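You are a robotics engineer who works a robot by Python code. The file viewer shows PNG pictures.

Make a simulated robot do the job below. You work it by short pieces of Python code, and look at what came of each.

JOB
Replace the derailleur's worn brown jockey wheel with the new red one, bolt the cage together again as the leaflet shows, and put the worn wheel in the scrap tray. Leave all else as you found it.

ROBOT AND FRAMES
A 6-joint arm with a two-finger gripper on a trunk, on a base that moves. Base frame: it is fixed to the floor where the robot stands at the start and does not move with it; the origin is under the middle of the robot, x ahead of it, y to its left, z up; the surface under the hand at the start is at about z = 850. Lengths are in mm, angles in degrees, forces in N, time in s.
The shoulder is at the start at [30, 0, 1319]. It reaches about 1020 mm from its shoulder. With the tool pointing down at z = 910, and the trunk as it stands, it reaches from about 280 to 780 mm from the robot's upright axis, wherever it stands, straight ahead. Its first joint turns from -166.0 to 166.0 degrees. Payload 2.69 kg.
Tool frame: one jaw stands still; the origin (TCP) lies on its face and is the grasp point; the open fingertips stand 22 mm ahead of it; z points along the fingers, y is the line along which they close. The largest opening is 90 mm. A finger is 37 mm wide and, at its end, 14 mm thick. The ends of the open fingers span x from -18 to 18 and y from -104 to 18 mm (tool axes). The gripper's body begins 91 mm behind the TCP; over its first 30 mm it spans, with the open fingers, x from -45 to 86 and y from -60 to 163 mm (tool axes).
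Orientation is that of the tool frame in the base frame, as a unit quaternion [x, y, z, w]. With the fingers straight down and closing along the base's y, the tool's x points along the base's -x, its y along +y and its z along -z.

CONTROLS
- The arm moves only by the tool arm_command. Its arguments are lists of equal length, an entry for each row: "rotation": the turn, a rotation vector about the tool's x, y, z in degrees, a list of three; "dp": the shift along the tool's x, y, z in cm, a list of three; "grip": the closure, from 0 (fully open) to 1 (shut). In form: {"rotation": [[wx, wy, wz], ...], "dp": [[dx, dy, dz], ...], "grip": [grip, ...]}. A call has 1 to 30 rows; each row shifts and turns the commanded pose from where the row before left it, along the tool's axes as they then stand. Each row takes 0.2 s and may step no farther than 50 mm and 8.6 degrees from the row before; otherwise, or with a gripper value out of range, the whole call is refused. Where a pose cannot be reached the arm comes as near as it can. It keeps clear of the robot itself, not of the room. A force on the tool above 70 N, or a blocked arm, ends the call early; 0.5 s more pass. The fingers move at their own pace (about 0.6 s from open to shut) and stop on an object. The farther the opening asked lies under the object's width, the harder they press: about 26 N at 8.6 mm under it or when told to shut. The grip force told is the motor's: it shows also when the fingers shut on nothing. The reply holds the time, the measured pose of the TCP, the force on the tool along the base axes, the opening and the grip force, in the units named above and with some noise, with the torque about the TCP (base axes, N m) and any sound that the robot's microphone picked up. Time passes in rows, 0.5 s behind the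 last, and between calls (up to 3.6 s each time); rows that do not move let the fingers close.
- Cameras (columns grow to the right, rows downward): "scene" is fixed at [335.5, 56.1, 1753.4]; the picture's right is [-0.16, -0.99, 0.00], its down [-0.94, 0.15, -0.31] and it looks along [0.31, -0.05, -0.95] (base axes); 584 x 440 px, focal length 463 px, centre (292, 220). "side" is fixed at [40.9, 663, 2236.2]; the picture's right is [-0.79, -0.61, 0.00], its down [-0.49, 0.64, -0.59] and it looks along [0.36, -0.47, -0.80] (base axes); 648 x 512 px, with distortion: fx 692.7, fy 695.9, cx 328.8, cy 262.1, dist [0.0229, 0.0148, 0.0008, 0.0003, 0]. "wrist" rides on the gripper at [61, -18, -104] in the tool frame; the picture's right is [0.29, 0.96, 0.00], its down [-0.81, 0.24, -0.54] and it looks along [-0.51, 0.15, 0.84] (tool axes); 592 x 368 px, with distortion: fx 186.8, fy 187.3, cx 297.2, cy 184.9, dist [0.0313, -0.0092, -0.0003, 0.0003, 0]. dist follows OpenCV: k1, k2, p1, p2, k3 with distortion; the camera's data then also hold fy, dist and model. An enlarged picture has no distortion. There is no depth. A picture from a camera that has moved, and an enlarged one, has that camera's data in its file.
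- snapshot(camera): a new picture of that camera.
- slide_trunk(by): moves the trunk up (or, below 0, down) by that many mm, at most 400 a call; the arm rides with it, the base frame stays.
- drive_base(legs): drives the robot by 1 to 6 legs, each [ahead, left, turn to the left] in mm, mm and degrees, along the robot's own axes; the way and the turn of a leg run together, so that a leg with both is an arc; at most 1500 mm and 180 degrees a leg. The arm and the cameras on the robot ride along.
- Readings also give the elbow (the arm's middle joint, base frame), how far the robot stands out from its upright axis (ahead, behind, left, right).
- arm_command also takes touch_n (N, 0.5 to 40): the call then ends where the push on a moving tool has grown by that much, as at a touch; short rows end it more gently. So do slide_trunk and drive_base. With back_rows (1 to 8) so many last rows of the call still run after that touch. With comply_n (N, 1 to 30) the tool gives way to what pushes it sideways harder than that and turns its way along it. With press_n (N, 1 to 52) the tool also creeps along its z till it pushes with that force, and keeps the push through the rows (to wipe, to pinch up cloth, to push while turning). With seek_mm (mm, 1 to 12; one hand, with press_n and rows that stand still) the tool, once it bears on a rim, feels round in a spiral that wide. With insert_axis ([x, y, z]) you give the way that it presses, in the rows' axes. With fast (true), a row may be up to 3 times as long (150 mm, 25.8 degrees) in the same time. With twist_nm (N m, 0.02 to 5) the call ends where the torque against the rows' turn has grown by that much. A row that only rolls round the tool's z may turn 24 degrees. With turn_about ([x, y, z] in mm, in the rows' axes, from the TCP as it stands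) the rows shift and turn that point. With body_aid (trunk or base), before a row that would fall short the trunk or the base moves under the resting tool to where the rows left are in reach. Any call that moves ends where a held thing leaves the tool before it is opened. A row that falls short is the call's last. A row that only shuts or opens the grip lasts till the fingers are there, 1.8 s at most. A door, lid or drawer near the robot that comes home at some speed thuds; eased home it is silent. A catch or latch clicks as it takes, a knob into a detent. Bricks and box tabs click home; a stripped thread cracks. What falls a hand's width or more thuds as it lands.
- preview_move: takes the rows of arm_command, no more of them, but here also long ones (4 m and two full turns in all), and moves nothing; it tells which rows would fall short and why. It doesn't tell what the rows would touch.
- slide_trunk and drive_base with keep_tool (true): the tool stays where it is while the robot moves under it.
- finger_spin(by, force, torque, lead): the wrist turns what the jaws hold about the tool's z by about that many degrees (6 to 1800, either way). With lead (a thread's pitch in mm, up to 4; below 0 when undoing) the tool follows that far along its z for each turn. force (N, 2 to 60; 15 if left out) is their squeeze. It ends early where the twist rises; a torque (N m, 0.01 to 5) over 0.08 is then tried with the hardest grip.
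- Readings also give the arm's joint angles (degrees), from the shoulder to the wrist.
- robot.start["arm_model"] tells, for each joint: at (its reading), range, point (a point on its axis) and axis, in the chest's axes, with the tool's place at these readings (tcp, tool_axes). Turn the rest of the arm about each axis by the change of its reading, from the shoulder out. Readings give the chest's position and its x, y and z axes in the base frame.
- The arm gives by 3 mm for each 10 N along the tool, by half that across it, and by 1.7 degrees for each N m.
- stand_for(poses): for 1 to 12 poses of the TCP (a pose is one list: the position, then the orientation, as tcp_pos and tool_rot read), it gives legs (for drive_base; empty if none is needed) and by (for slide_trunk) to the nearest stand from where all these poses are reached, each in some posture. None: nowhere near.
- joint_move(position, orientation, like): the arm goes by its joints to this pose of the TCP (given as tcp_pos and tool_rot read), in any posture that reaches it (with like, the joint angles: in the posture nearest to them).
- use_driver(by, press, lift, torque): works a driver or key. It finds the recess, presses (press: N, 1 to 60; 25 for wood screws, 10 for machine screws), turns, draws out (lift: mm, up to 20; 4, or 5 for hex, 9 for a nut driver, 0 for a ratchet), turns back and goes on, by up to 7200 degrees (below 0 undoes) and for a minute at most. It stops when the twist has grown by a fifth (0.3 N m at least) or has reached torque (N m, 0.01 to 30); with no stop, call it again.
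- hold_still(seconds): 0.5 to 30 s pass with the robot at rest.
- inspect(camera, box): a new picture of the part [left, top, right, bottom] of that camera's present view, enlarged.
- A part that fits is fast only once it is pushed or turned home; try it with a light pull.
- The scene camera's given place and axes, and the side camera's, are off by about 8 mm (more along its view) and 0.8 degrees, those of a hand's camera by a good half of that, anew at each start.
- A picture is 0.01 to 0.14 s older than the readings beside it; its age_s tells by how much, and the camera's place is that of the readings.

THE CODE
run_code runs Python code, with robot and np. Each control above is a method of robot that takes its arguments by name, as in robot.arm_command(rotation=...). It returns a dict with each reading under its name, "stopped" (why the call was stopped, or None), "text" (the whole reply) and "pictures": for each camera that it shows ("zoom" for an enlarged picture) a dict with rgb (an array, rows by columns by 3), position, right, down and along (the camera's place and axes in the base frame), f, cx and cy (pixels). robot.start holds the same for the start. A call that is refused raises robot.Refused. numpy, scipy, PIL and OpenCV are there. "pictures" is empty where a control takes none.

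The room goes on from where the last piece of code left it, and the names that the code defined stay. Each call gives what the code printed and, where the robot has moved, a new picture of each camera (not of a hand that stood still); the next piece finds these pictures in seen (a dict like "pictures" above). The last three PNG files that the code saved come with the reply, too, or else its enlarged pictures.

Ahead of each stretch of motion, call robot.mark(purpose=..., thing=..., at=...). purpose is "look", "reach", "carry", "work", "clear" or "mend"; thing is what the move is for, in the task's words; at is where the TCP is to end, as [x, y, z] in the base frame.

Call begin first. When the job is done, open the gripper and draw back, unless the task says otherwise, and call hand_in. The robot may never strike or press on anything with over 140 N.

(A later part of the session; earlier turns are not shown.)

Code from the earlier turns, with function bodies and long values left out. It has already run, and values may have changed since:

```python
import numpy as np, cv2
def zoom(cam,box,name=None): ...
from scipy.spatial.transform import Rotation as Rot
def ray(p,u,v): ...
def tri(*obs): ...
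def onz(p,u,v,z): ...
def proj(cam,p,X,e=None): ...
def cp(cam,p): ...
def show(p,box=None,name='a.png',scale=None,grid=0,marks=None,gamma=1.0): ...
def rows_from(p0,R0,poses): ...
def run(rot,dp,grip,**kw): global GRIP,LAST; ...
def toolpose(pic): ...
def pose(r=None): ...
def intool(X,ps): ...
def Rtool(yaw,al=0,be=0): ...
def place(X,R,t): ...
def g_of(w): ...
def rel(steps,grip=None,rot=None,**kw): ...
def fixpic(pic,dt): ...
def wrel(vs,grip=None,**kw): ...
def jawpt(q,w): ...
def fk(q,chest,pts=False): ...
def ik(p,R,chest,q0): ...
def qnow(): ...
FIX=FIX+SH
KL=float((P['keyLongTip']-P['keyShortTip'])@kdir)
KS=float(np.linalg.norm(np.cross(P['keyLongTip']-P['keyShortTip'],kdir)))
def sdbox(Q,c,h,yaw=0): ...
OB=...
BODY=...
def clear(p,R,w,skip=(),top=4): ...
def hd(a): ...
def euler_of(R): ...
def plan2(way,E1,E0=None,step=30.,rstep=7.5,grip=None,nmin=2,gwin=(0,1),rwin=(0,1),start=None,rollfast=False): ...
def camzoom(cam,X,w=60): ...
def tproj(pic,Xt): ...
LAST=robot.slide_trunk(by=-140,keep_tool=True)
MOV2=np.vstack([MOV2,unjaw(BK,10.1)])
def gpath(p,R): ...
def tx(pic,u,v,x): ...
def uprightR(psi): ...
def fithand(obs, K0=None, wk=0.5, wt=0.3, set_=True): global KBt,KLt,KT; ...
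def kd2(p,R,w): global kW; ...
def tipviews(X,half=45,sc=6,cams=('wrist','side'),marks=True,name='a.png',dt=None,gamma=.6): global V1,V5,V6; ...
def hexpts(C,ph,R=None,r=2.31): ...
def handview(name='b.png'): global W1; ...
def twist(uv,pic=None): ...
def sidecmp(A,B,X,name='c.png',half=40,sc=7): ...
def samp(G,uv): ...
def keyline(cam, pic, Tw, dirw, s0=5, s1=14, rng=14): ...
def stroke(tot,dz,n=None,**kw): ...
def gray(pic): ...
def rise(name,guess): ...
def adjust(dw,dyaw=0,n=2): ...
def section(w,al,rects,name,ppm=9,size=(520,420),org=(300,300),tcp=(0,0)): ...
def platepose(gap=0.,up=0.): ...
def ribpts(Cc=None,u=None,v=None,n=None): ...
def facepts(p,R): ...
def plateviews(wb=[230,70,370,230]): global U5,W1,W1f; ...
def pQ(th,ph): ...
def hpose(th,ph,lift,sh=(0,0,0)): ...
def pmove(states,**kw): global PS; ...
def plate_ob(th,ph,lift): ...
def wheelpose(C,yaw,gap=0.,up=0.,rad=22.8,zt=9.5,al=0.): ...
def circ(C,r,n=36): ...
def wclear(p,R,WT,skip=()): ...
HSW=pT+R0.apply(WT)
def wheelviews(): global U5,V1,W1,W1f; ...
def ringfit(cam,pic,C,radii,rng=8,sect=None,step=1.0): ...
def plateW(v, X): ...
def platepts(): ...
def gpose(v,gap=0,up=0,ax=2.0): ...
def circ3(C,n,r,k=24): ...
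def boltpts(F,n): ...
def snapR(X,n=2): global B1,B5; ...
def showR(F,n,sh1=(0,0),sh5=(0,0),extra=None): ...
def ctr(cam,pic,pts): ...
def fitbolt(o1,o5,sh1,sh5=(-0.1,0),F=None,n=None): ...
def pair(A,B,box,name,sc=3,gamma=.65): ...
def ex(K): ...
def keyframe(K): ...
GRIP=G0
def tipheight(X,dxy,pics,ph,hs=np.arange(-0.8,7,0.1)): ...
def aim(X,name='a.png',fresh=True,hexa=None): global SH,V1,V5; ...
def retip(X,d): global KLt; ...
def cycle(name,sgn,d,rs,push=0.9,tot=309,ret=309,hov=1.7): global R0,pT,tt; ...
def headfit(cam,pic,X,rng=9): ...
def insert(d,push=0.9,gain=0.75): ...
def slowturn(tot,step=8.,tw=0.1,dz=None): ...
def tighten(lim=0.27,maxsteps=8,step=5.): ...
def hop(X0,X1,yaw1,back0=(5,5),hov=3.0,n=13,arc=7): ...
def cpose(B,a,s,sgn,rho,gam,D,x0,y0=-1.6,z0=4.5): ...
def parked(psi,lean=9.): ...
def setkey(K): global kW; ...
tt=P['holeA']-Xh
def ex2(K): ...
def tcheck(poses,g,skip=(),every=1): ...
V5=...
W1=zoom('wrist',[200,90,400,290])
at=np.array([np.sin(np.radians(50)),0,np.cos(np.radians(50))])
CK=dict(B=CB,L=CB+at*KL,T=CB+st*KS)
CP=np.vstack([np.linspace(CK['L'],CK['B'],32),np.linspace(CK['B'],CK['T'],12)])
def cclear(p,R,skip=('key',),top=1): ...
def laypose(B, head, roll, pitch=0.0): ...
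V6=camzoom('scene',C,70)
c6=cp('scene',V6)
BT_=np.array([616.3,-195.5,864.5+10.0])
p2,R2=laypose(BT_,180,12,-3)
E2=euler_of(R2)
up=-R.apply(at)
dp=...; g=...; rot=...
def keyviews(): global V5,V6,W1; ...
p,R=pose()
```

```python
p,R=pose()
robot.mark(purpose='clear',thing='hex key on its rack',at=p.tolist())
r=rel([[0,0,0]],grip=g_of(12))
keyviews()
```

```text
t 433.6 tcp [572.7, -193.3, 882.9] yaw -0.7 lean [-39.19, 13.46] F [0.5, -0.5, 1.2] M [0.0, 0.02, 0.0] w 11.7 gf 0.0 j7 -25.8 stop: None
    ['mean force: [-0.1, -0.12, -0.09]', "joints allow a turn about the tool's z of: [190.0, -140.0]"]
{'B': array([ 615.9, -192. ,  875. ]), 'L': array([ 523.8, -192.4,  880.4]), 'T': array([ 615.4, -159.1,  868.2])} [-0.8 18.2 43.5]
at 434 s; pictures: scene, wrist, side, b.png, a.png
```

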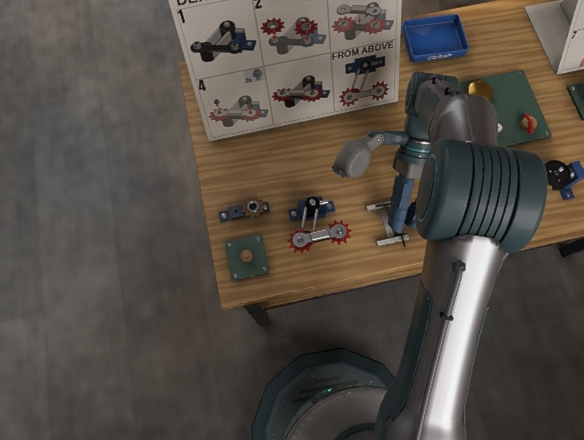

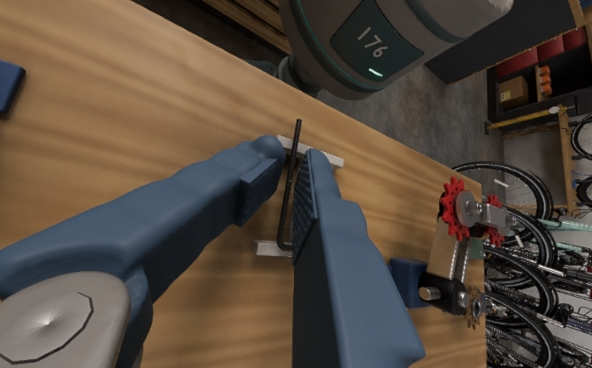

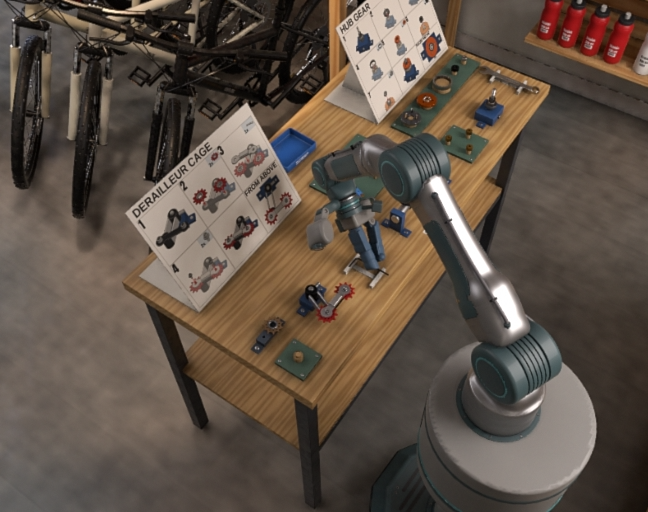

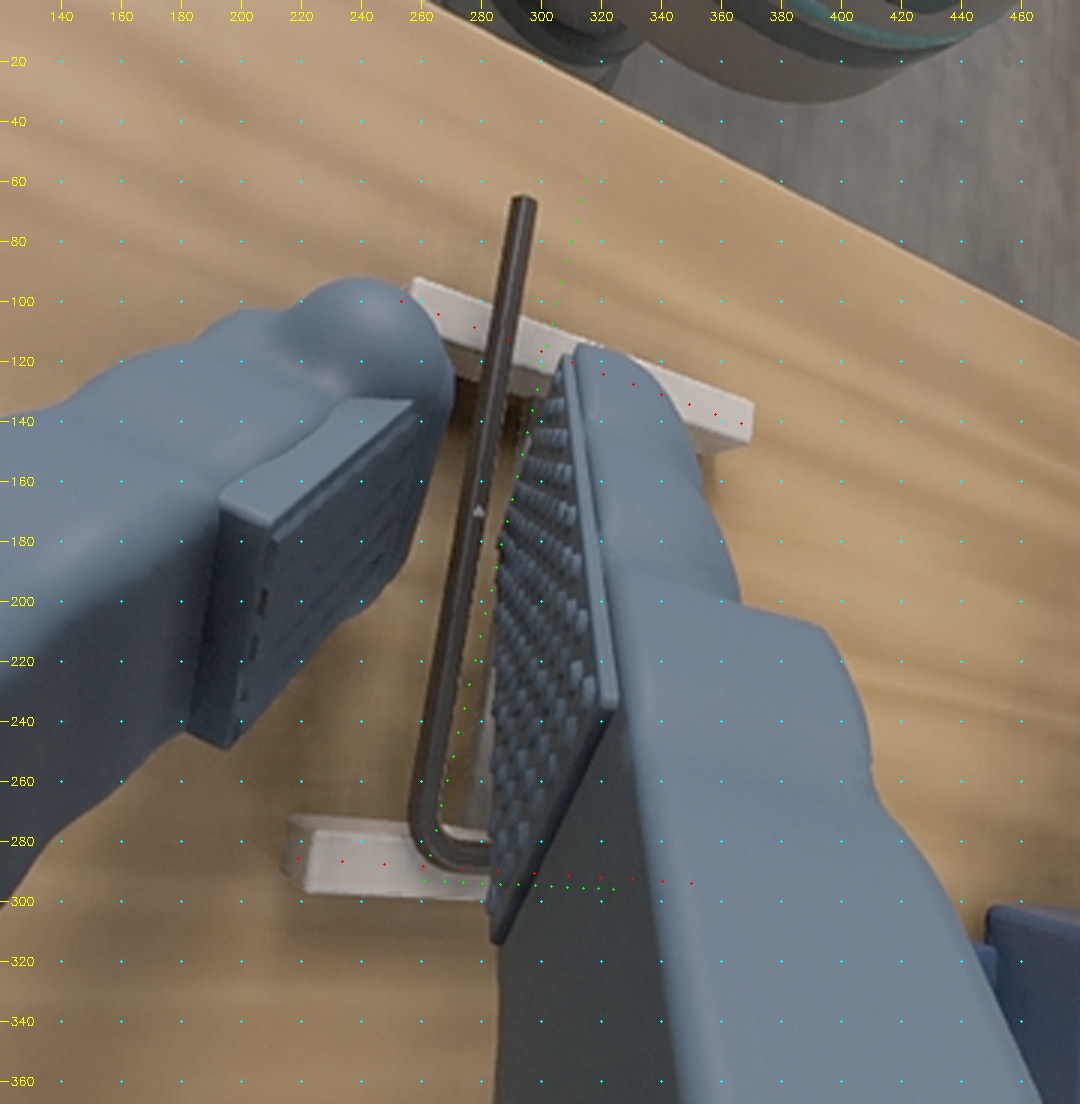

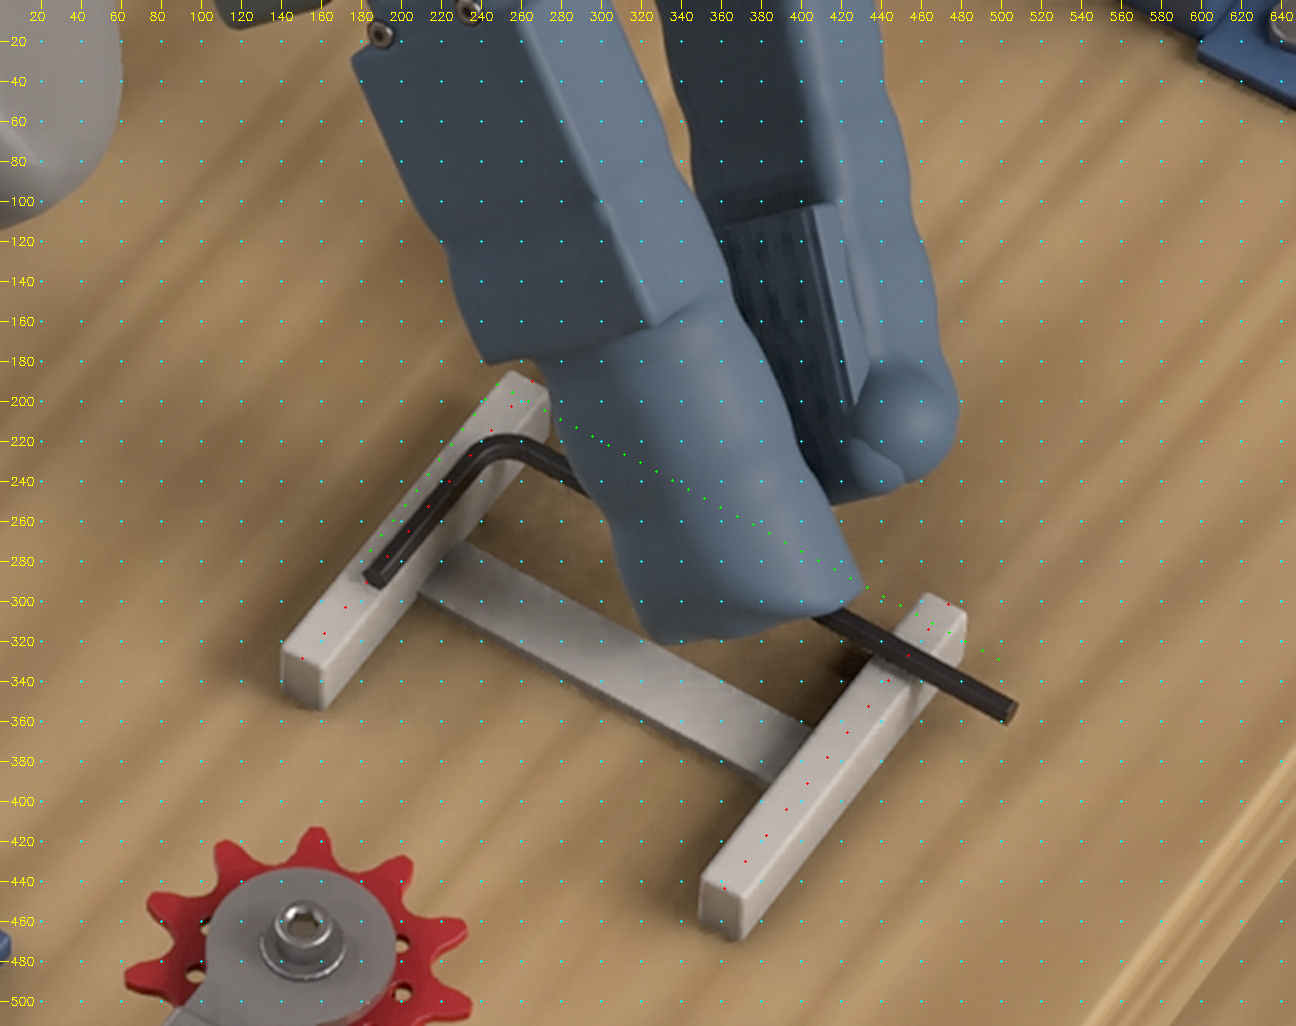

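```python
c5=cp('side',V5)
KN=dict(L=onz(c5,504.5,356,864.5),T=onz(c5,186.5,288,864.5));print(KN)
dv=KN['T']-KN['L'];ang=np.degrees(np.arctan2(dv[1],dv[0]))-np.degrees(np.arctan2(KS,KL));KN['B']=KN['L']+hd(ang)*KL;print(ang,KN['B'],np.linalg.norm(dv),np.hypot(KL,KS))
setkey(KN)
p,R=pose();p3,R3=wheelpose(HSW,93,gap=3.5,up=24,rad=23.9);print(p3,euler_of(R3))
bk=-R.apply([0,0,1.])
way=[p+bk*14,p+bk*32+[0,0,4],np.array([612,-170,955])-tt,np.array([622,-50,985])-tt,np.array([624,55,965])-tt,p3+[0,-2,22]-tt,p3-tt]
rot,dp,g,poses=plan2(way,euler_of(R3),step=28,rstep=8.0,rwin=(0.09,0.85),grip=g_of(58),gwin=(0.15,0.6))
tcheck(poses,g)
print([clear(q+tt,Q,90*(1-gg),top=1)[0] for (q,Q),gg in zip(poses,g)])
print(np.round(np.linalg.norm(dp,axis=1)*10,1))
print(LAST['stands out'],LAST['robot x, y, heading'],LAST['trunk travel left (down, up)'])
```

```text
{'L': array([ 522.6, -195.4,  864.5]), 'T': array([ 613.6, -157.7,  864.5])}
2.508974572898513 [ 614.8 -191.4  864.5] 98.43844007373139 98.17969156426075
[624.5  84.3 903. ] [93. -0.  0.]
rows 21 clear (3.3, 'fix', 'key', 0) ik err 0.0 end q [-14.2  30.2 111.9   0.2  38.  -79. ] min|j6| 38.0 max dq [3.1 3.1 3.2 3.  4.5 7.2]
[(3.3, 'fix', 'key'), (10.8, 'fix', 'key'), (23.3, 'fix', 'key'), (39.1, 'fix', 'key'), (52.5, 'mov', 'key'), (62.1, 'mov', 'key'), (64.2, 'fix', 'wheelR'), (57.1, 'fix', 'wheelR'), (53.5, 'fix', 'wheelR'), (54.1, 'fix', 'wheelR'), (57.8, 'fix', 'wheelR'), (56.5, 'fix', 'pivot'), (56.7, 'fix', 'wheelL'), (53.0, 'fix', 'wheelL'), (50.1, 'fix', 'wheelL'), (50.3, 'fix', 'wheelL'), (51.2, 'fix', 'wheelL'), (51.0, 'fix', 'worn'), (35.8, 'fix', 'worn'), (22.8, 'fix', 'worn'), (11.1, 'fix', 'worn')]
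[11.5 14.  14.7 18.2 21.  18.  18.8 22.  24.  24.7 24.  22.9 24.1 23.7 21.5 18.  16.1 18.9 16.6 13.2 11.8]
[690.0, 270.0, 270.0, 270.0] [111.1, -41.2, 0.2] [-150.0, 390.0]
at 434 s; pictures: none, as the robot has not moved
```

```python
robot.mark(purpose='reach',thing='worn brown jockey wheel',at=(p3-tt).tolist())
r=run(rot,dp,g)
ps=pose()
W1=zoom('wrist',[150,60,370,260])
ring=np.vstack([circ(HSW+[0,0,4],12),circ(HSW+[0,0,1.5],25)])
show(W1,None,'b.png',scale=2,grid=20,gamma=.7,marks=[(proj('wrist',fixpic(W1,tt),ring),(0,255,0))])
V5=camzoom('side',HSW+[0,0,15],80)
show(V5,None,'a.png',scale=2,grid=20,gamma=.7,marks=[(proj('side',V5,ring),(0,255,0))])
V6=camzoom('scene',np.array([900,-400,870.]),230)
show(V6,None,'c.png',scale=2,grid=20,gamma=.8)
```

```text
t 439.0 tcp [624.7, 82.9, 899.1] yaw 92.9 lean [0.33, -0.15] F [-0.2, -1.3, 0.3] M [-0.01, 0.03, -0.01] w 57.6 gf 0.1 j7 -78.3 stop: None
    ["joints allow a turn about the tool's z of: [250.0, -90.0]"]
Traceback (most recent call last):
  File "code265", line 9, in <module>
    V6=camzoom('scene',np.array([900,-400,870.]),230)
  File "code100", line 4, in camzoom
    return zoom(cam,[int(u-w/2),int(v-h/2),int(u-w/2)+w,int(v-h/2)+int(round(h))])
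  File "code1", line 10, in zoom
    r=robot.inspect(camera=cam,box=box)
Refused: -18 is not a number from 0 to 440
at 439 s; pictures: scene, wrist, side, b.png, a.png
```

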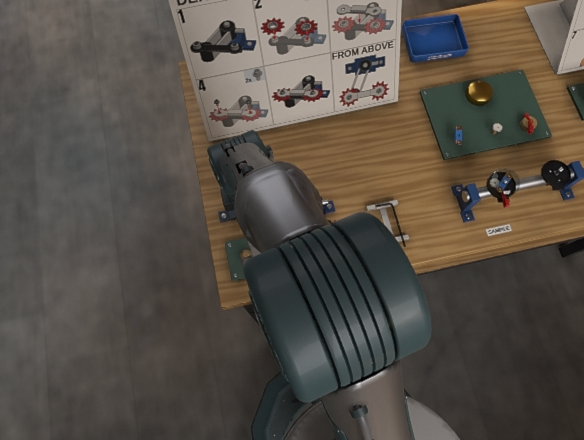

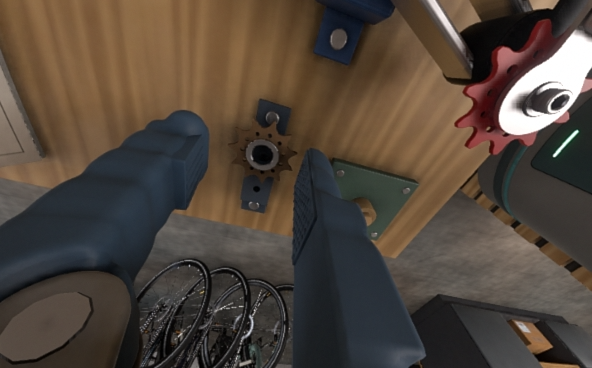

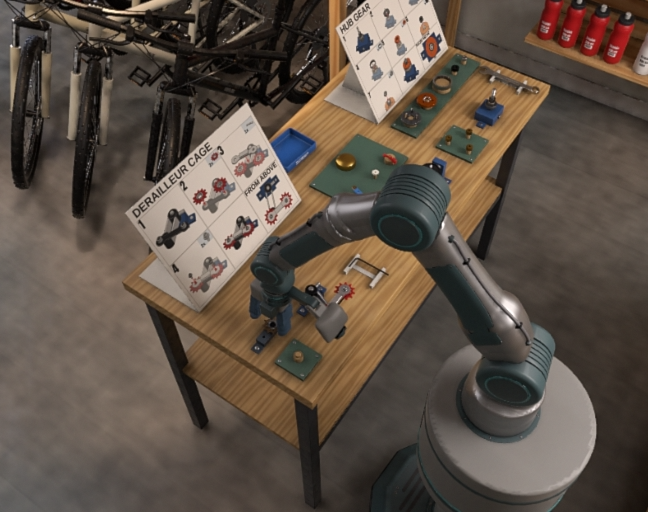

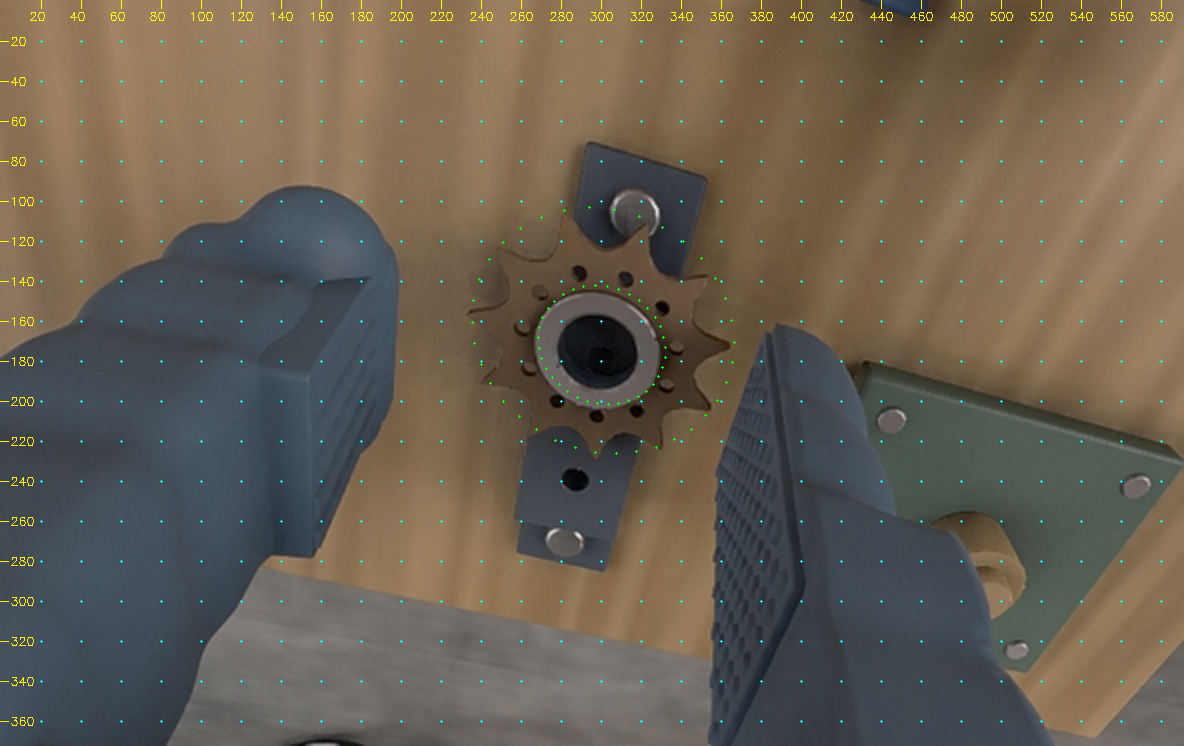

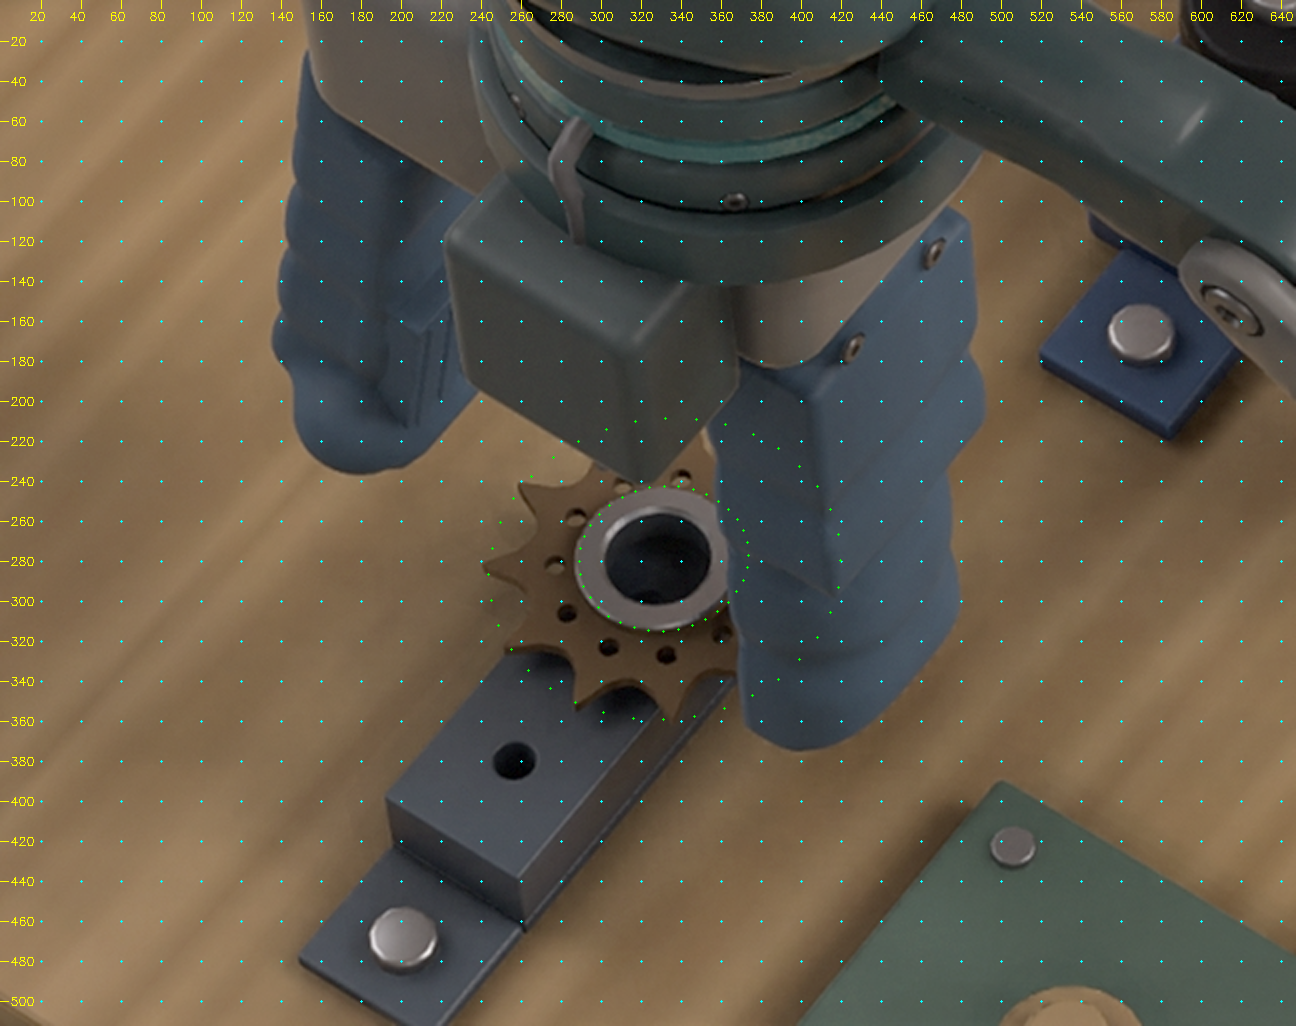

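```python
V6=zoom('scene',[370,0,584,161])
show(V6,None,'a.png',scale=2,grid=20,gamma=.8)
V5=zoom('side',[230,60,430,218])
show(V5,None,'b.png',scale=2,grid=20,gamma=.8)
print(np.unique(BODY[:,2]).round(0)[:40], len(BODY))
for z in (-91,-121,-150,-200,-250,-299):
    m=np.abs(BODY[:,2]-z)<12
    if m.any(): print(z,BODY[m].min(0),BODY[m].max(0))
```

```text
[-300. -299. -299. -299. -298. -298. -297. -297. -297. -297. -296. -295. -295. -295. -295. -295. -294. -293. -292. -292. -291. -291. -291. -290.
 -290. -289. -289. -289. -287. -287. -287. -286. -285. -285. -284. -284. -283. -283. -283. -281.] 1146
-91 [ -45.   -60.  -102.8] [ 86. 163. -88.]
-121 [ -45.   -60.  -132.9] [  86.   163.  -110.2]
-150 [ -49.7  -51.2 -161.8] [  49.   163.  -138.1]
-200 [ -52.7  -51.7 -211.8] [  50.2   45.2 -188.1]
-250 [ -59.9  -60.  -262. ] [  58.3   59.6 -238.2]
-299 [ -28.9  -32.7 -299.9] [  32.    32.4 -287.2]
at 439 s; pictures: a.png, b.png
```

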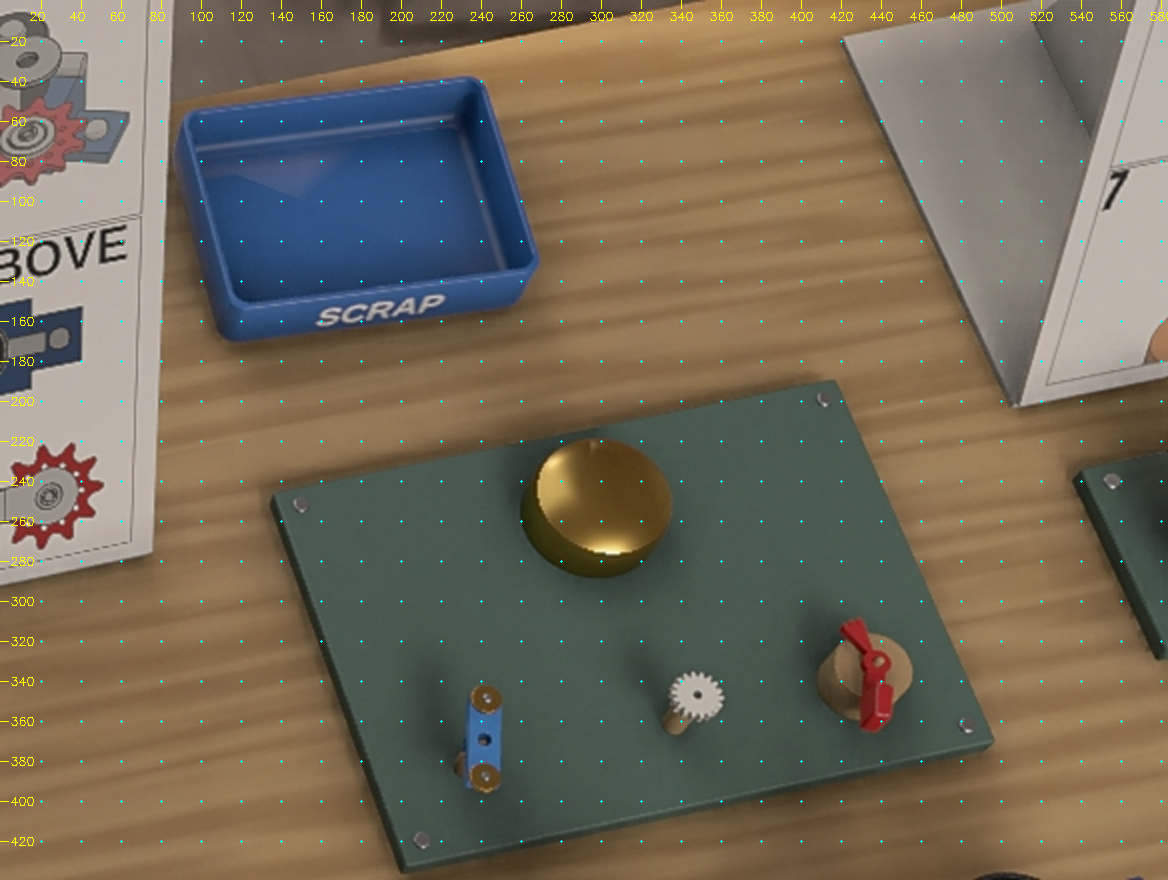

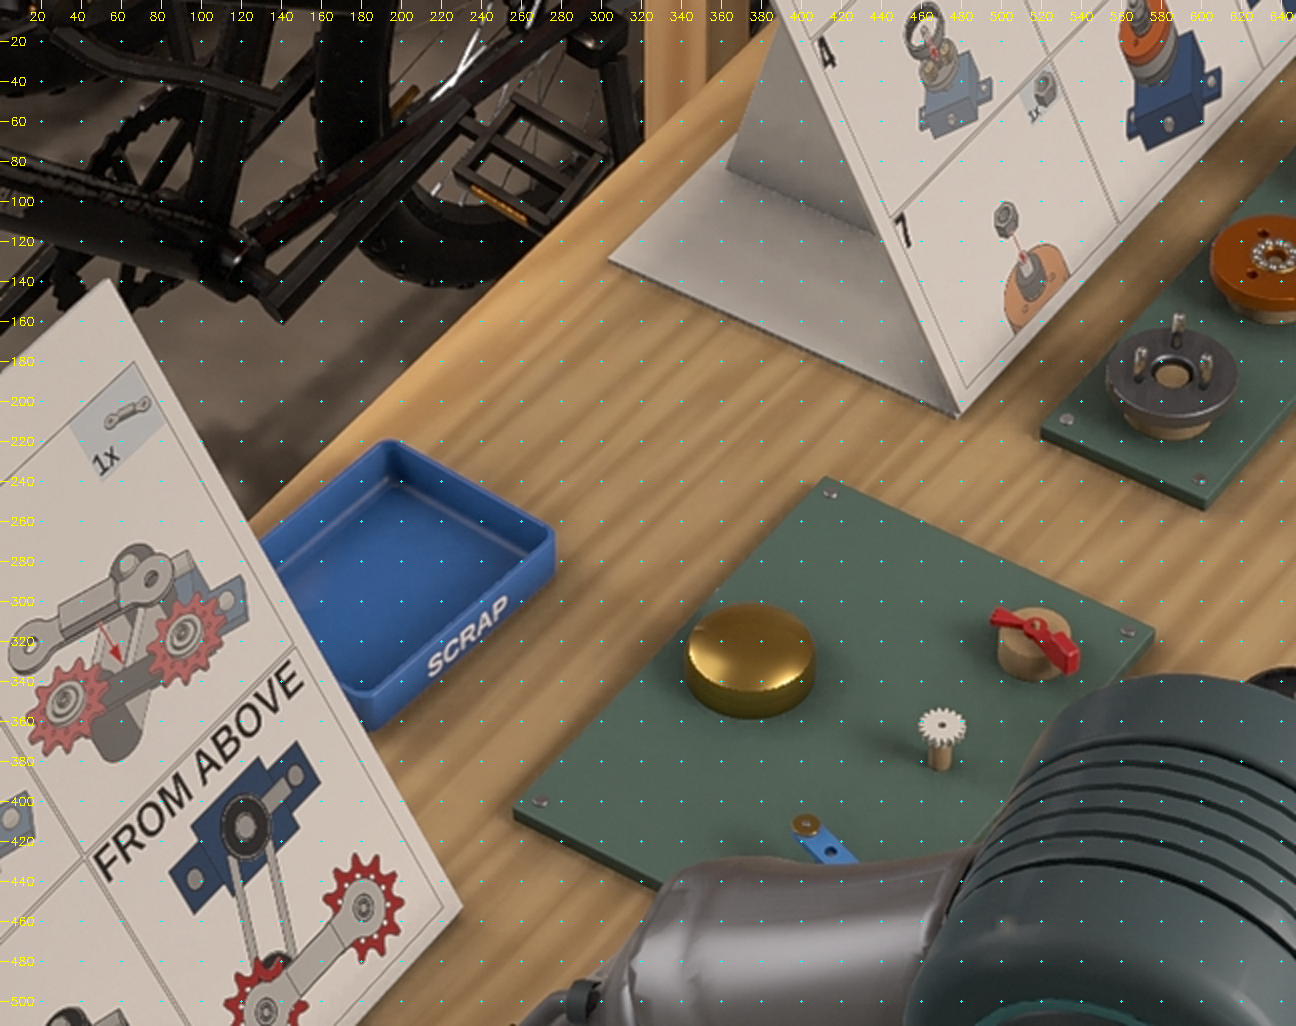

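```python
c5=cp('side',V5);c6=cp('scene',V6)
T2={}
for n,a6,a5 in [('trayFR',(239,38.5),(193,219)),('trayNR',(267.5,132),(277,266)),('trayNL',(118,151),(185,347)),('bell',(301,246),(374,321)),('blue1',(242.5,349),(402.5,412)),('white',(348,347),(470.5,362)),('red',(438,331),(517,314)),('leafBR',(76,276),(230,453)),('hubBL',(507,203),(478,208)),('hubFoot',(420,18),(304,129)),('boardFL',(135,247),(256,404)),('boardFR',(417,189),(412,238))]:
    X,e=tri((c6,*a6),(c5,*a5));T2[n]=X;print(n,X.round(1),e)
print('trayFL',onz(c6,91,57,T2['trayFR'][2]).round(1),'floorFR',tri((c6,228,62),(c5,197,241)))
# leaflet's right edge: line through its foot, seen in both cameras
def planeof(c,a,b):
    o,d1=ray(c,*a);_,d2=ray(c,*b);n=np.cross(d1,d2);return n/np.linalg.norm(n)
e=np.cross(planeof(c6,(76,276),(87,0)),planeof(c5,(230,453),(54,139)));e/=np.linalg.norm(e);e*=np.sign(e[2]);print('edge dir',e.round(3))
o,d=ray(c5,54,139);A_=np.column_stack([e,-d]);s_=np.linalg.lstsq(A_,o-T2['leafBR'],rcond=None)[0];T2['leafTR']=T2['leafBR']+e*s_[0];print('leaf top right',T2['leafTR'].round(1),s_[0])
e2=np.cross(planeof(c6,(507,203),(566,0)),planeof(c5,(478,208),(387,0)));e2/=np.linalg.norm(e2);e2*=np.sign(e2[2]);print('hub edge',e2.round(3))
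print(robot.start['arm_model'])
print(LAST['text'])
```

```text
trayFR [1037.7 -443.2  872.2] [0.1, 0.1]
trayNR [ 938.8 -437.5  877.6] [0.2, 0.2]
trayNL [ 936.6 -310.5  883.8] [0.6, 0.6]
bell [ 829.5 -431.9  881.4] [0.4, 0.4]
blue1 [ 747.1 -360.   885.3] [0.1, 0.1]
white [ 735.7 -439.7  884.8] [0.2, 0.2]
red [ 742.9 -519.1  873.1] [0.1, 0.1]
leafBR [ 849.3 -261.7  853. ] [0.6, 0.6]
hubBL [ 859.2 -629.   848.8] [0.4, 0.4]
hubFoot [1043.4 -610.1  858.1] [0.1, 0.1]
boardFL [ 861.9 -311.5  861.4] [0.0, 0.0]
boardFR [ 879.3 -554.8  856.6] [0.1, 0.1]
trayFL [1040.1 -315.9  872.2] floorFR (array([1028.7, -436.7,  855.9]), [0.1, 0.1])
edge dir [0.5 0.  0.9]
leaf top right [ 998.8 -251.4 1114.3] 301.1806029127147
hub edge [0.4 0.1 0.9]
{'at': [39.76, 39.07, 0.0, 93.63, 0.02, 47.19, -39.78], 'range': [[-164.0, 164.0], [-84.0, 118.0], [0.0, 0.0], [2.0, 147.0], [-164.0, 164.0], [-115.0, 115.0], [-172.0, 172.0]], 'point': [[26.8, 2.3, -172.4], [26.3, 2.7, 0.7], [85.0, -46.2, 95.5], [245.6, -179.9, 291.7], [334.0, -253.5, 239.9], [478.4, -373.5, 68.0], [478.7, -373.7, -2.0]], 'axis': [[0.0028, -0.002, -1.0], [0.6396, 0.7687, 0.0002], [0.0, 0.0, 0.0], [0.6396, 0.7687, 0.0002], [0.5669, -0.4715, -0.6755], [0.6398, 0.7685, 0.0005], [0.0045, -0.0031, -1.0]], 'slides': [False, False, False, False, False, False, False], 'tcp': [479.4, -374.2, -170.0], 'tool_axes': [[-1.0, 0.0, -0.0045], [0.0, 1.0, -0.0031], [0.0045, -0.0031, -1.0]]}
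time_s: 439.0
tcp_pos: [624.7, 82.9, 899.1]
tool_rot: [0.725, -0.689, 0.003, -0.001]
wrist_force: [-0.2, -1.3, 0.3]
moment: [-0.01, 0.03, -0.01]
gripper_width: 57.6
grasp_force: 0.1
joint angles: [-14.4, 29.9, 0.0, 112.7, -0.2, 37.1, -78.3]
elbow: [371.9, 18.1, 1414.1]
joints allow a turn about the tool's z of: [250.0, -90.0]
trunk travel left (down, up): [-150.0, 390.0]
robot x, y, heading: [111.1, -41.2, 0.2]
stands out: [591.0, 270.0, 270.0, 270.0]
chest position: [113.0, -39.4, 1080.4]
chest axes: [[1.0, 0.0, -0.0029], [0.0, 1.0, -0.0006], [0.0029, 0.0006, 1.0]]
at 439 s; pictures: none, as the robot has not moved
```

```python
TC=np.array([988.3,-377.0]);TYAW=-1.5
def trayob(Q):
    q=Rot.from_euler('z',-TYAW,degrees=True).apply(Q-np.r_[TC,0])
    d2=np.abs(q[:,:2])-[49.,62.5];s=np.linalg.norm(np.maximum(d2+5,0),axis=1)+np.minimum((d2+5).max(1),0)-5
    wall=np.column_stack([np.abs(s)-1.5,q[:,2]-879]);dw=np.linalg.norm(np.maximum(wall,0),axis=1)+np.minimum(wall.max(1),0)
    fl=np.column_stack([s,q[:,2]-855.5]);df=np.linalg.norm(np.maximum(fl,0),axis=1)+np.minimum(fl.max(1),0)
    return np.minimum(dw,df)
def cylob(c,r,top):
    def f(Q):
        d=np.column_stack([np.linalg.norm(Q[:,:2]-c,axis=1)-r,Q[:,2]-top]);return np.linalg.norm(np.maximum(d,0),axis=1)+np.minimum(d.max(1),0)
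    return f
def sheet(O,u,v,lu,lv):
    u=np.array(u,float);u/=np.linalg.norm(u);v=np.array(v,float);v-=u*(u@v);v/=np.linalg.norm(v);n=np.cross(u,v)
    def f(Q):
        q=Q-O;a=q@u;b=q@v;return np.sqrt((a-np.clip(a,0,lu))**2+(b-np.clip(b,0,lv))**2+(q@n)**2)-3
    return f
OB['tray']=trayob;OB['bell']=cylob([829.5,-432],28,890);OB['bluebit']=cylob([733,-361],22,890);OB['white']=cylob([736,-440],12,890);OB['redbit']=cylob([738,-520],26,888)
OB['board']=lambda Q:sdbox(Q,[786,-438,856],[90,124,6],3)
OB['sample']=lambda Q:sdbox(Q,[602,-445,890],[52,122,55],3)
OB['leaflet']=sheet(T2['leafBR'],[-0.06,1,0],T2['leafTR']-T2['leafBR'],430,303)
OB['hubleaf']=sheet(np.array([862,-625,852.]),[0.06,-1,0],[0.5,0.03,0.87],430,303)
WT=np.array([-0.4,-24,9.8]);ch=np.array(LAST['chest position'])
from scipy.optimize import minimize
NEAR=['tray','bell','bluebit','white','redbit','board','leaflet','hubleaf','bench']
def evalpose(v,chz=None,full=False):
    R=Rtool(*v[3:6]);p=place(v[:3],R,WT);c=ch.copy()
    if chz: c[2]=chz
    q,e=ik(p-tt,R,c,np.array([22,65,35,0,0,-160.]))
    Fg=p+R.apply(np.vstack([FIX,jawpt(MOV2,48.5),jawpt(MOV2,58)]));Bd=p+R.apply(BODY)
    Wh=p+R.apply(WT+np.vstack([circ(np.array([0,0,1.5]),25),circ(np.array([0,0,4.]),12)]))
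    cf=min((float(OB[n](Fg).min()),n) for n in NEAR);cb=min((float(OB[n](Bd).min()),n) for n in NEAR);cw=float(trayob(Wh).min())
    tilt=np.degrees(np.arccos(-R.apply([0,0,1.])[2]))
    return p,R,q,e,cf,cb,cw,tilt
for v in ([985,-385,885,145,10,40],[985,-385,885,145,-10,40],[985,-385,885,145,10,-40],[985,-385,885,145,-10,-40]):
    p,R,q,e,cf,cb,cw,tilt=evalpose(np.array(v,float));print(v,R.apply([0,0,1]).round(2),q.round(0),round(e,1),cf,cb,round(cw,1))
```

```text
[985, -385, 885, 145, 10, 40] [ 0.5 -0.5 -0.8] [  19.   72.   38.  -31.   36. -148.] 0.0 (8.509614063381841, 'tray') (16.124794553016915, 'leaflet') 12.0
[985, -385, 885, 145, -10, 40] [ 0.6 -0.3 -0.8] [  24.   69.   46.    1.   24. -166.] 0.0 (3.2936073165721043, 'tray') (25.397894844071313, 'bell') 12.0
[985, -385, 885, 145, 10, -40] [-0.6  0.3 -0.8] [  24.   81.   12.   -0.   90. -165.] 211.5 (0.2875196608507906, 'tray') (32.35206410365142, 'hubleaf') 12.0
[985, -385, 885, 145, -10, -40] [-0.5  0.5 -0.8] [  28.   82.   12.   16.   89. -172.] 201.7 (6.0745490357456235, 'tray') (5.14911712052969, 'hubleaf') 12.0
at 439 s; pictures: none, as the robot has not moved
```

```python
def cost(v):
    p,R,q,e,cf,cb,cw,tilt=evalpose(v)
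    pen=lambda x:max(0,x)**2
    return (v[2]-855)+0.15*tilt+2*pen(7-cf[0])+0.2*pen(28-cb[0])+2*pen(5-cw)+e*3+0.3*pen(32-q[2])+0.3*pen(abs(q[5])-160)+0.3*pen(24-q[4])+0.002*((v[0]-985)**2+(v[1]+380)**2)
res=[]
for v0 in ([985,-385,882,145,0,38],[980,-385,882,130,-15,32],[980,-380,882,155,15,35]):
    s=minimize(cost,np.array(v0,float),method='Nelder-Mead',options=dict(maxfev=450,xatol=.3,fatol=.1,initial_simplex=np.array([v0]+[np.array(v0,float)+np.eye(6)[i]*[6,6,4,8,6,5][i] for i in range(6)])))
    p,R,q,e,cf,cb,cw,tilt=evalpose(s.x);res.append((s.fun,s.x));print(round(s.fun,1),s.x.round(1),p.round(0),q.round(0),round(e,1),cf,cb,round(cw,1),round(tilt,1))
```

```text
29.1 [ 984.8 -387.8  878.5  146.8    4.    36. ] [ 968. -404.  888.] [  21.   75.   32.  -16.   40. -160.] 0.0 (6.886869970417592, 'tray') (28.700036819014336, 'leaflet') 7.0 36.2
30.9 [ 983.  -387.5  880.1  148.4    6.4   36.6] [ 966. -404.  891.] [  21.   74.   34.  -19.   38. -160.] 0.0 (6.863327242255764, 'tray') (27.266148433044, 'leaflet') 8.3 37.1
29.5 [ 990.4 -385.9  878.6  147.3    3.9   37.1] [ 973. -403.  888.] [  21.   75.   32.  -16.   38. -160.] 0.0 (6.805930285235377, 'tray') (27.388949635799293, 'leaflet') 6.8 37.3
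at 439 s; pictures: none, as the robot has not moved
```

```python
VREL=res[0][1].copy()
cs=[]
for i in range(5):
    Wi=zoom('wrist',[150,60,370,260]);cs.append(onz(cp('wrist',Wi),298,174.3,873.5)-toolpose(Wi)[0])
pm=np.mean([pose()[0] for _ in range(6)],axis=0);R=pose()[1]
Cr=pm+np.mean(cs,axis=0);Cr[2]=869.5;tt=HSW-Cr;print(Cr,tt,intool(Cr,(pm,R)))
pa,Ra=wheelpose(Cr,93,gap=3.0,up=8,rad=23.9);pb,_=wheelpose(Cr,93,gap=2.0,up=1.5,rad=23.9);pc,_=wheelpose(Cr,93,gap=0.8,up=0.3,rad=23.9)
poses=[((pm+pa)/2,R),(pa,R),(pb,R),(pc,R)]
rot,dp=rows_from(pm,R,poses);print(np.round(np.array(dp)*10,1),[clear(q+tt,Q,58,top=2) for q,Q in poses])
robot.mark(purpose='reach',thing='worn brown jockey wheel',at=pc.tolist())
r=run(rot,dp,[GRIP]*4,touch_n=4)
W1=zoom('wrist',[150,60,370,260])
wr=WT+np.vstack([circ(np.array([0,0,-4.]),12),circ(np.array([0,0,-1.5]),25)])
show(W1,[120,40,480,300],'b.png',scale=3,grid=20,gamma=.6,marks=[(tproj(W1,wr),(0,255,0))])
```

```text
[651.8  84.6 869.5] [-0.7  1.1  0. ] [  0.1 -27.6  30.9]
[[ 0.1 -0.7  6.7]
 [ 0.1 -0.7  6.7]
 [-0.  -1.   6.5]
 [-0.  -1.2  1.2]] [[(2.1, 'fix', 'worn'), (13.5, 'mov', 'worn')], [(0.5, 'fix', 'worn'), (10.1, 'mov', 'worn')], [(-0.4, 'fix', 'worn'), (6.5, 'fix', 'bench')], [(-0.0, 'fix', 'worn'), (5.3, 'fix', 'bench')]]
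t 440.5 tcp [629.4, 84.3, 880.3] yaw 92.9 lean [0.33, -0.15] F [0.7, 0.4, 0.1] M [0.01, 0.06, -0.01] w 57.6 gf 0.1 j7 -78.4 stop: None
    ["joints allow a turn about the tool's z of: [250.0, -90.0]"]
at 441 s; pictures: scene, wrist, side, b.png
```

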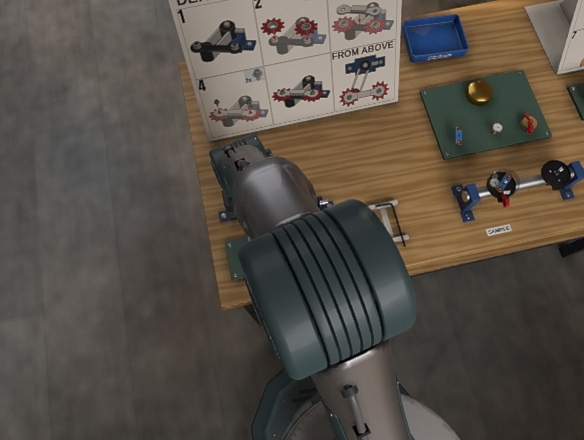

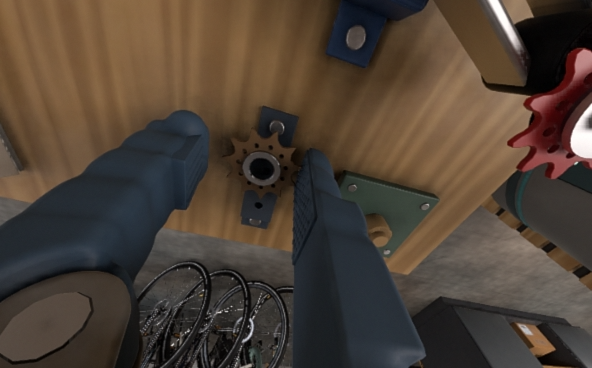

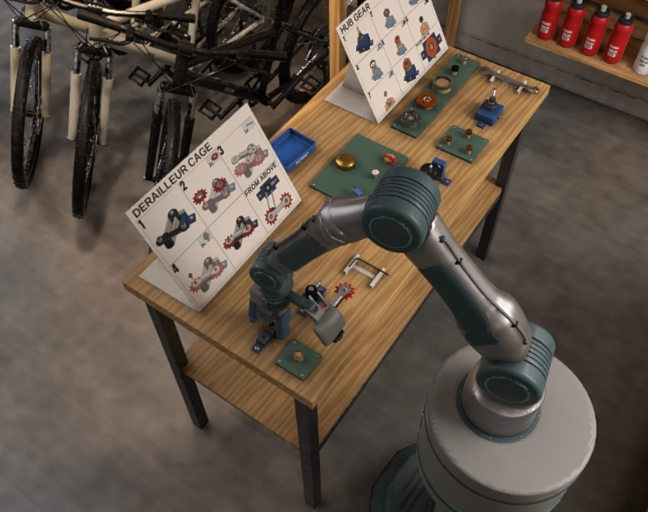

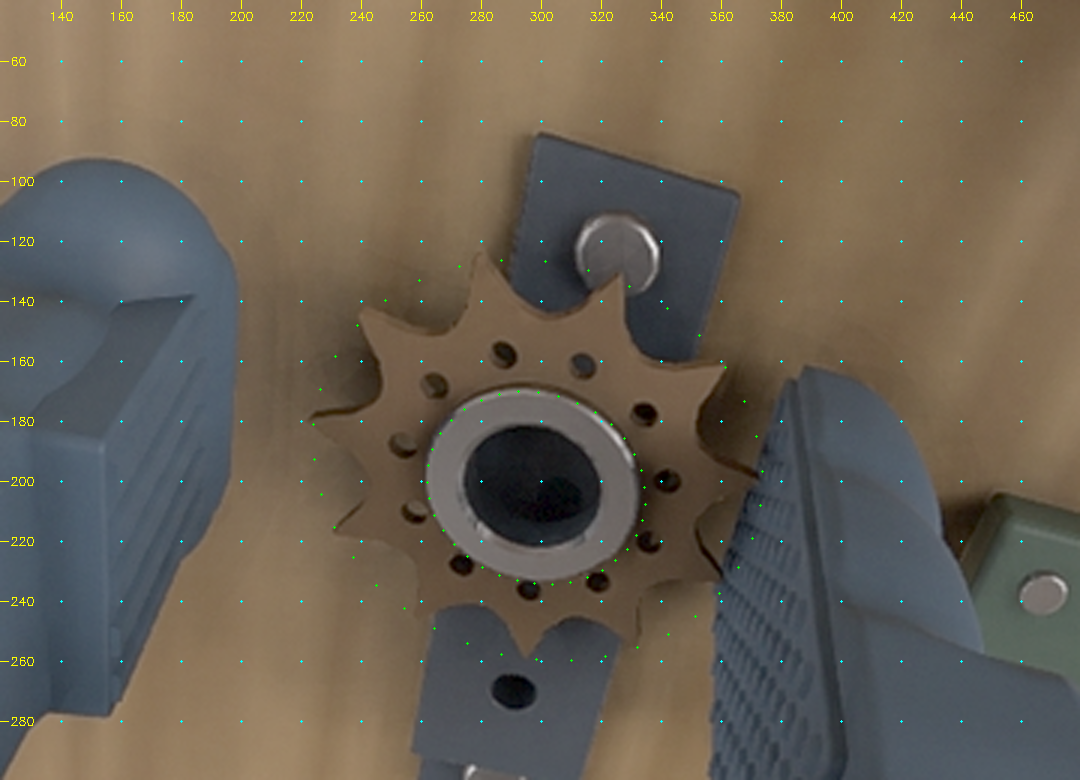

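```python
r=rel([[0,0,0],[0,0,0]],grip=g_of(44.3))
W1=zoom('wrist',[150,60,370,260])
show(W1,[120,40,480,300],'b.png',scale=3,grid=20,gamma=.6,marks=[(tproj(W1,wr),(0,255,0))])
def armclear(q,chest,skip=()):
    _,_,J=fk(q,chest,True);J=np.array(J)
    Fq=np.linspace(J[2],J[4],12);Uq=np.linspace(J[1],J[2],12)
    return min((round(float(f(Fq).min())-65,0),n) for n,f in OB.items() if n not in skip)
OBw=OB.pop('worn',None)
p,R=pose();R4=Rtool(*VREL[3:]);p4=place(VREL[:3],R4,WT);tt4=np.array([-0.5,0.5,0])
for way,rw in [([p+[0,0,20],p+[3,-3,60],[660,0,1005],[760,-230,1010],[880,-395,985],p4+[-22,0,52],p4+[-7,0,30]],(0.15,0.9)),
               ([p+[0,0,20],p+[2,-4,60],[650,0,1000],[740,-240,1005],[860,-400,985],p4+[-25,-2,55],p4+[-7,0,30]],(0.25,0.9))]:
    rot,dp,g,poses=plan2(way,VREL[3:],step=34,rstep=7,rwin=rw)
    tcheck(poses,g)
    print([clear(q+tt,Q,48.5,top=1)[0] for q,Q in poses][::2])
    print([wclear(q+tt,Q,WT) for q,Q in poses][::2])
    q_=qnow();ch=np.array(LAST['chest position']);ac=[]
    for a_,B_ in poses: q_,e=ik(a_,B_,ch,q_);ac.append((armclear(q_,ch),q_.round(0).tolist()))
    print(min(ac),[x[1] for x in ac][::3])
    print(np.round(np.linalg.norm(dp,axis=1)*10,0))
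```

```text
t 441.9 tcp [629.4, 84.1, 880.5] yaw 92.9 lean [0.17, -0.16] F [-0.4, 0.9, 0.8] M [-0.02, 0.0, 0.01] w 48.6 gf 12.6 j7 -78.4 stop: None
    ['mean force: [-0.04, -0.05, -0.17]', "joints allow a turn about the tool's z of: [250.0, -90.0]"]
rows 29 clear (13.5, 'fix', 'holder', 0) ik err 0.0 end q [  21.4   70.    37.5  -16.2   38.9 -159.9] min|j6| 32.0 max dq [2.2 4.3 6.5 2.3 2.8 4.9]
[(13.5, 'fix', 'holder'), (46.1, 'fix', 'holder'), (67.2, 'fix', 'wheelL'), (81.6, 'fix', 'pivot'), (83.1, 'fix', 'pivot'), (98.0, 'fix', 'pivot'), (118.5, 'mov', 'leaflet'), (100.1, 'mov', 'leaflet'), (79.9, 'mov', 'leaflet'), (57.4, 'mov', 'leaflet'), (54.3, 'mov', 'leaflet'), (64.0, 'mov', 'leaflet'), (58.5, 'mov', 'leaflet'), (39.2, 'fix', 'tray'), (18.9, 'fix', 'tray')]
[(14.9, 'holder'), (52.2, 'holder'), (83.6, 'pivot'), (93.3, 'pivot'), (96.1, 'pivot'), (107.7, 'pivot'), (137.9, 'leaflet'), (118.8, 'leaflet'), (97.4, 'leaflet'), (76.2, 'leaflet'), (80.1, 'leaflet'), (85.4, 'bell'), (70.4, 'tray'), (39.5, 'tray'), (22.1, 'tray')]
((73.0, 'leaflet'), [21.0, 70.0, 37.0, -16.0, 39.0, -160.0]) [[-14.0, 32.0, 111.0, -0.0, 37.0, -79.0], [-13.0, 27.0, 109.0, -0.0, 44.0, -80.0], [-7.0, 24.0, 105.0, -3.0, 52.0, -87.0], [-2.0, 26.0, 101.0, -10.0, 53.0, -97.0], [5.0, 29.0, 96.0, -16.0, 51.0, -109.0], [11.0, 33.0, 89.0, -21.0, 47.0, -121.0], [17.0, 39.0, 80.0, -23.0, 42.0, -135.0], [22.0, 48.0, 69.0, -21.0, 36.0, -149.0], [23.0, 56.0, 59.0, -18.0, 32.0, -159.0], [22.0, 67.0, 41.0, -16.0, 38.0, -160.0]]
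[15. 18. 20. 18. 23. 28. 29. 26. 25. 28. 30. 31. 32. 32. 32. 31. 31. 33. 34. 32. 29. 25. 21. 19. 23. 23. 20. 17. 15.]
rows 30 clear (13.4, 'fix', 'holder', 0) ik err 0.0 end q [  21.4   70.    37.5  -16.2   38.9 -159.9] min|j6| 32.0 max dq [2.8 4.2 6.6 2.6 2.5 4.9]
[(13.4, 'fix', 'holder'), (45.2, 'fix', 'holder'), (63.1, 'fix', 'wheelL'), (76.3, 'fix', 'pivot'), (76.7, 'fix', 'pivot'), (88.8, 'fix', 'pivot'), (123.9, 'fix', 'pin'), (115.6, 'mov', 'leaflet'), (97.4, 'mov', 'leaflet'), (76.6, 'mov', 'leaflet'), (71.2, 'mov', 'leaflet'), (73.0, 'fix', 'bell'), (66.6, 'fix', 'bell'), (50.9, 'mov', 'tray'), (28.1, 'fix', 'tray')]
[(14.6, 'holder'), (51.2, 'holder'), (80.3, 'wheelL'), (86.6, 'pivot'), (88.5, 'pivot'), (99.0, 'pivot'), (130.5, 'pin'), (135.0, 'bench'), (115.9, 'leaflet'), (95.9, 'leaflet'), (95.9, 'leaflet'), (81.0, 'bell'), (75.5, 'bell'), (50.6, 'tray'), (28.8, 'tray')]
((73.0, 'leaflet'), [21.0, 70.0, 37.0, -16.0, 39.0, -160.0]) [[-14.0, 32.0, 111.0, -0.0, 37.0, -79.0], [-13.0, 27.0, 109.0, -0.0, 44.0, -80.0], [-6.0, 23.0, 106.0, -0.0, 51.0, -87.0], [1.0, 25.0, 103.0, -3.0, 53.0, -96.0], [7.0, 28.0, 97.0, -11.0, 52.0, -107.0], [13.0, 32.0, 91.0, -18.0, 49.0, -119.0], [18.0, 38.0, 83.0, -21.0, 44.0, -132.0], [23.0, 46.0, 72.0, -21.0, 38.0, -146.0], [23.0, 53.0, 63.0, -19.0, 33.0, -156.0], [22.0, 64.0, 45.0, -16.0, 37.0, -160.0]]
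[15. 17. 19. 18. 22. 27. 28. 25. 25. 27. 29. 30. 31. 31. 31. 30. 30. 33. 34. 33. 30. 26. 22. 19. 23. 24. 22. 18. 16. 15.]
at 442 s; pictures: scene, wrist, side, b.png
```

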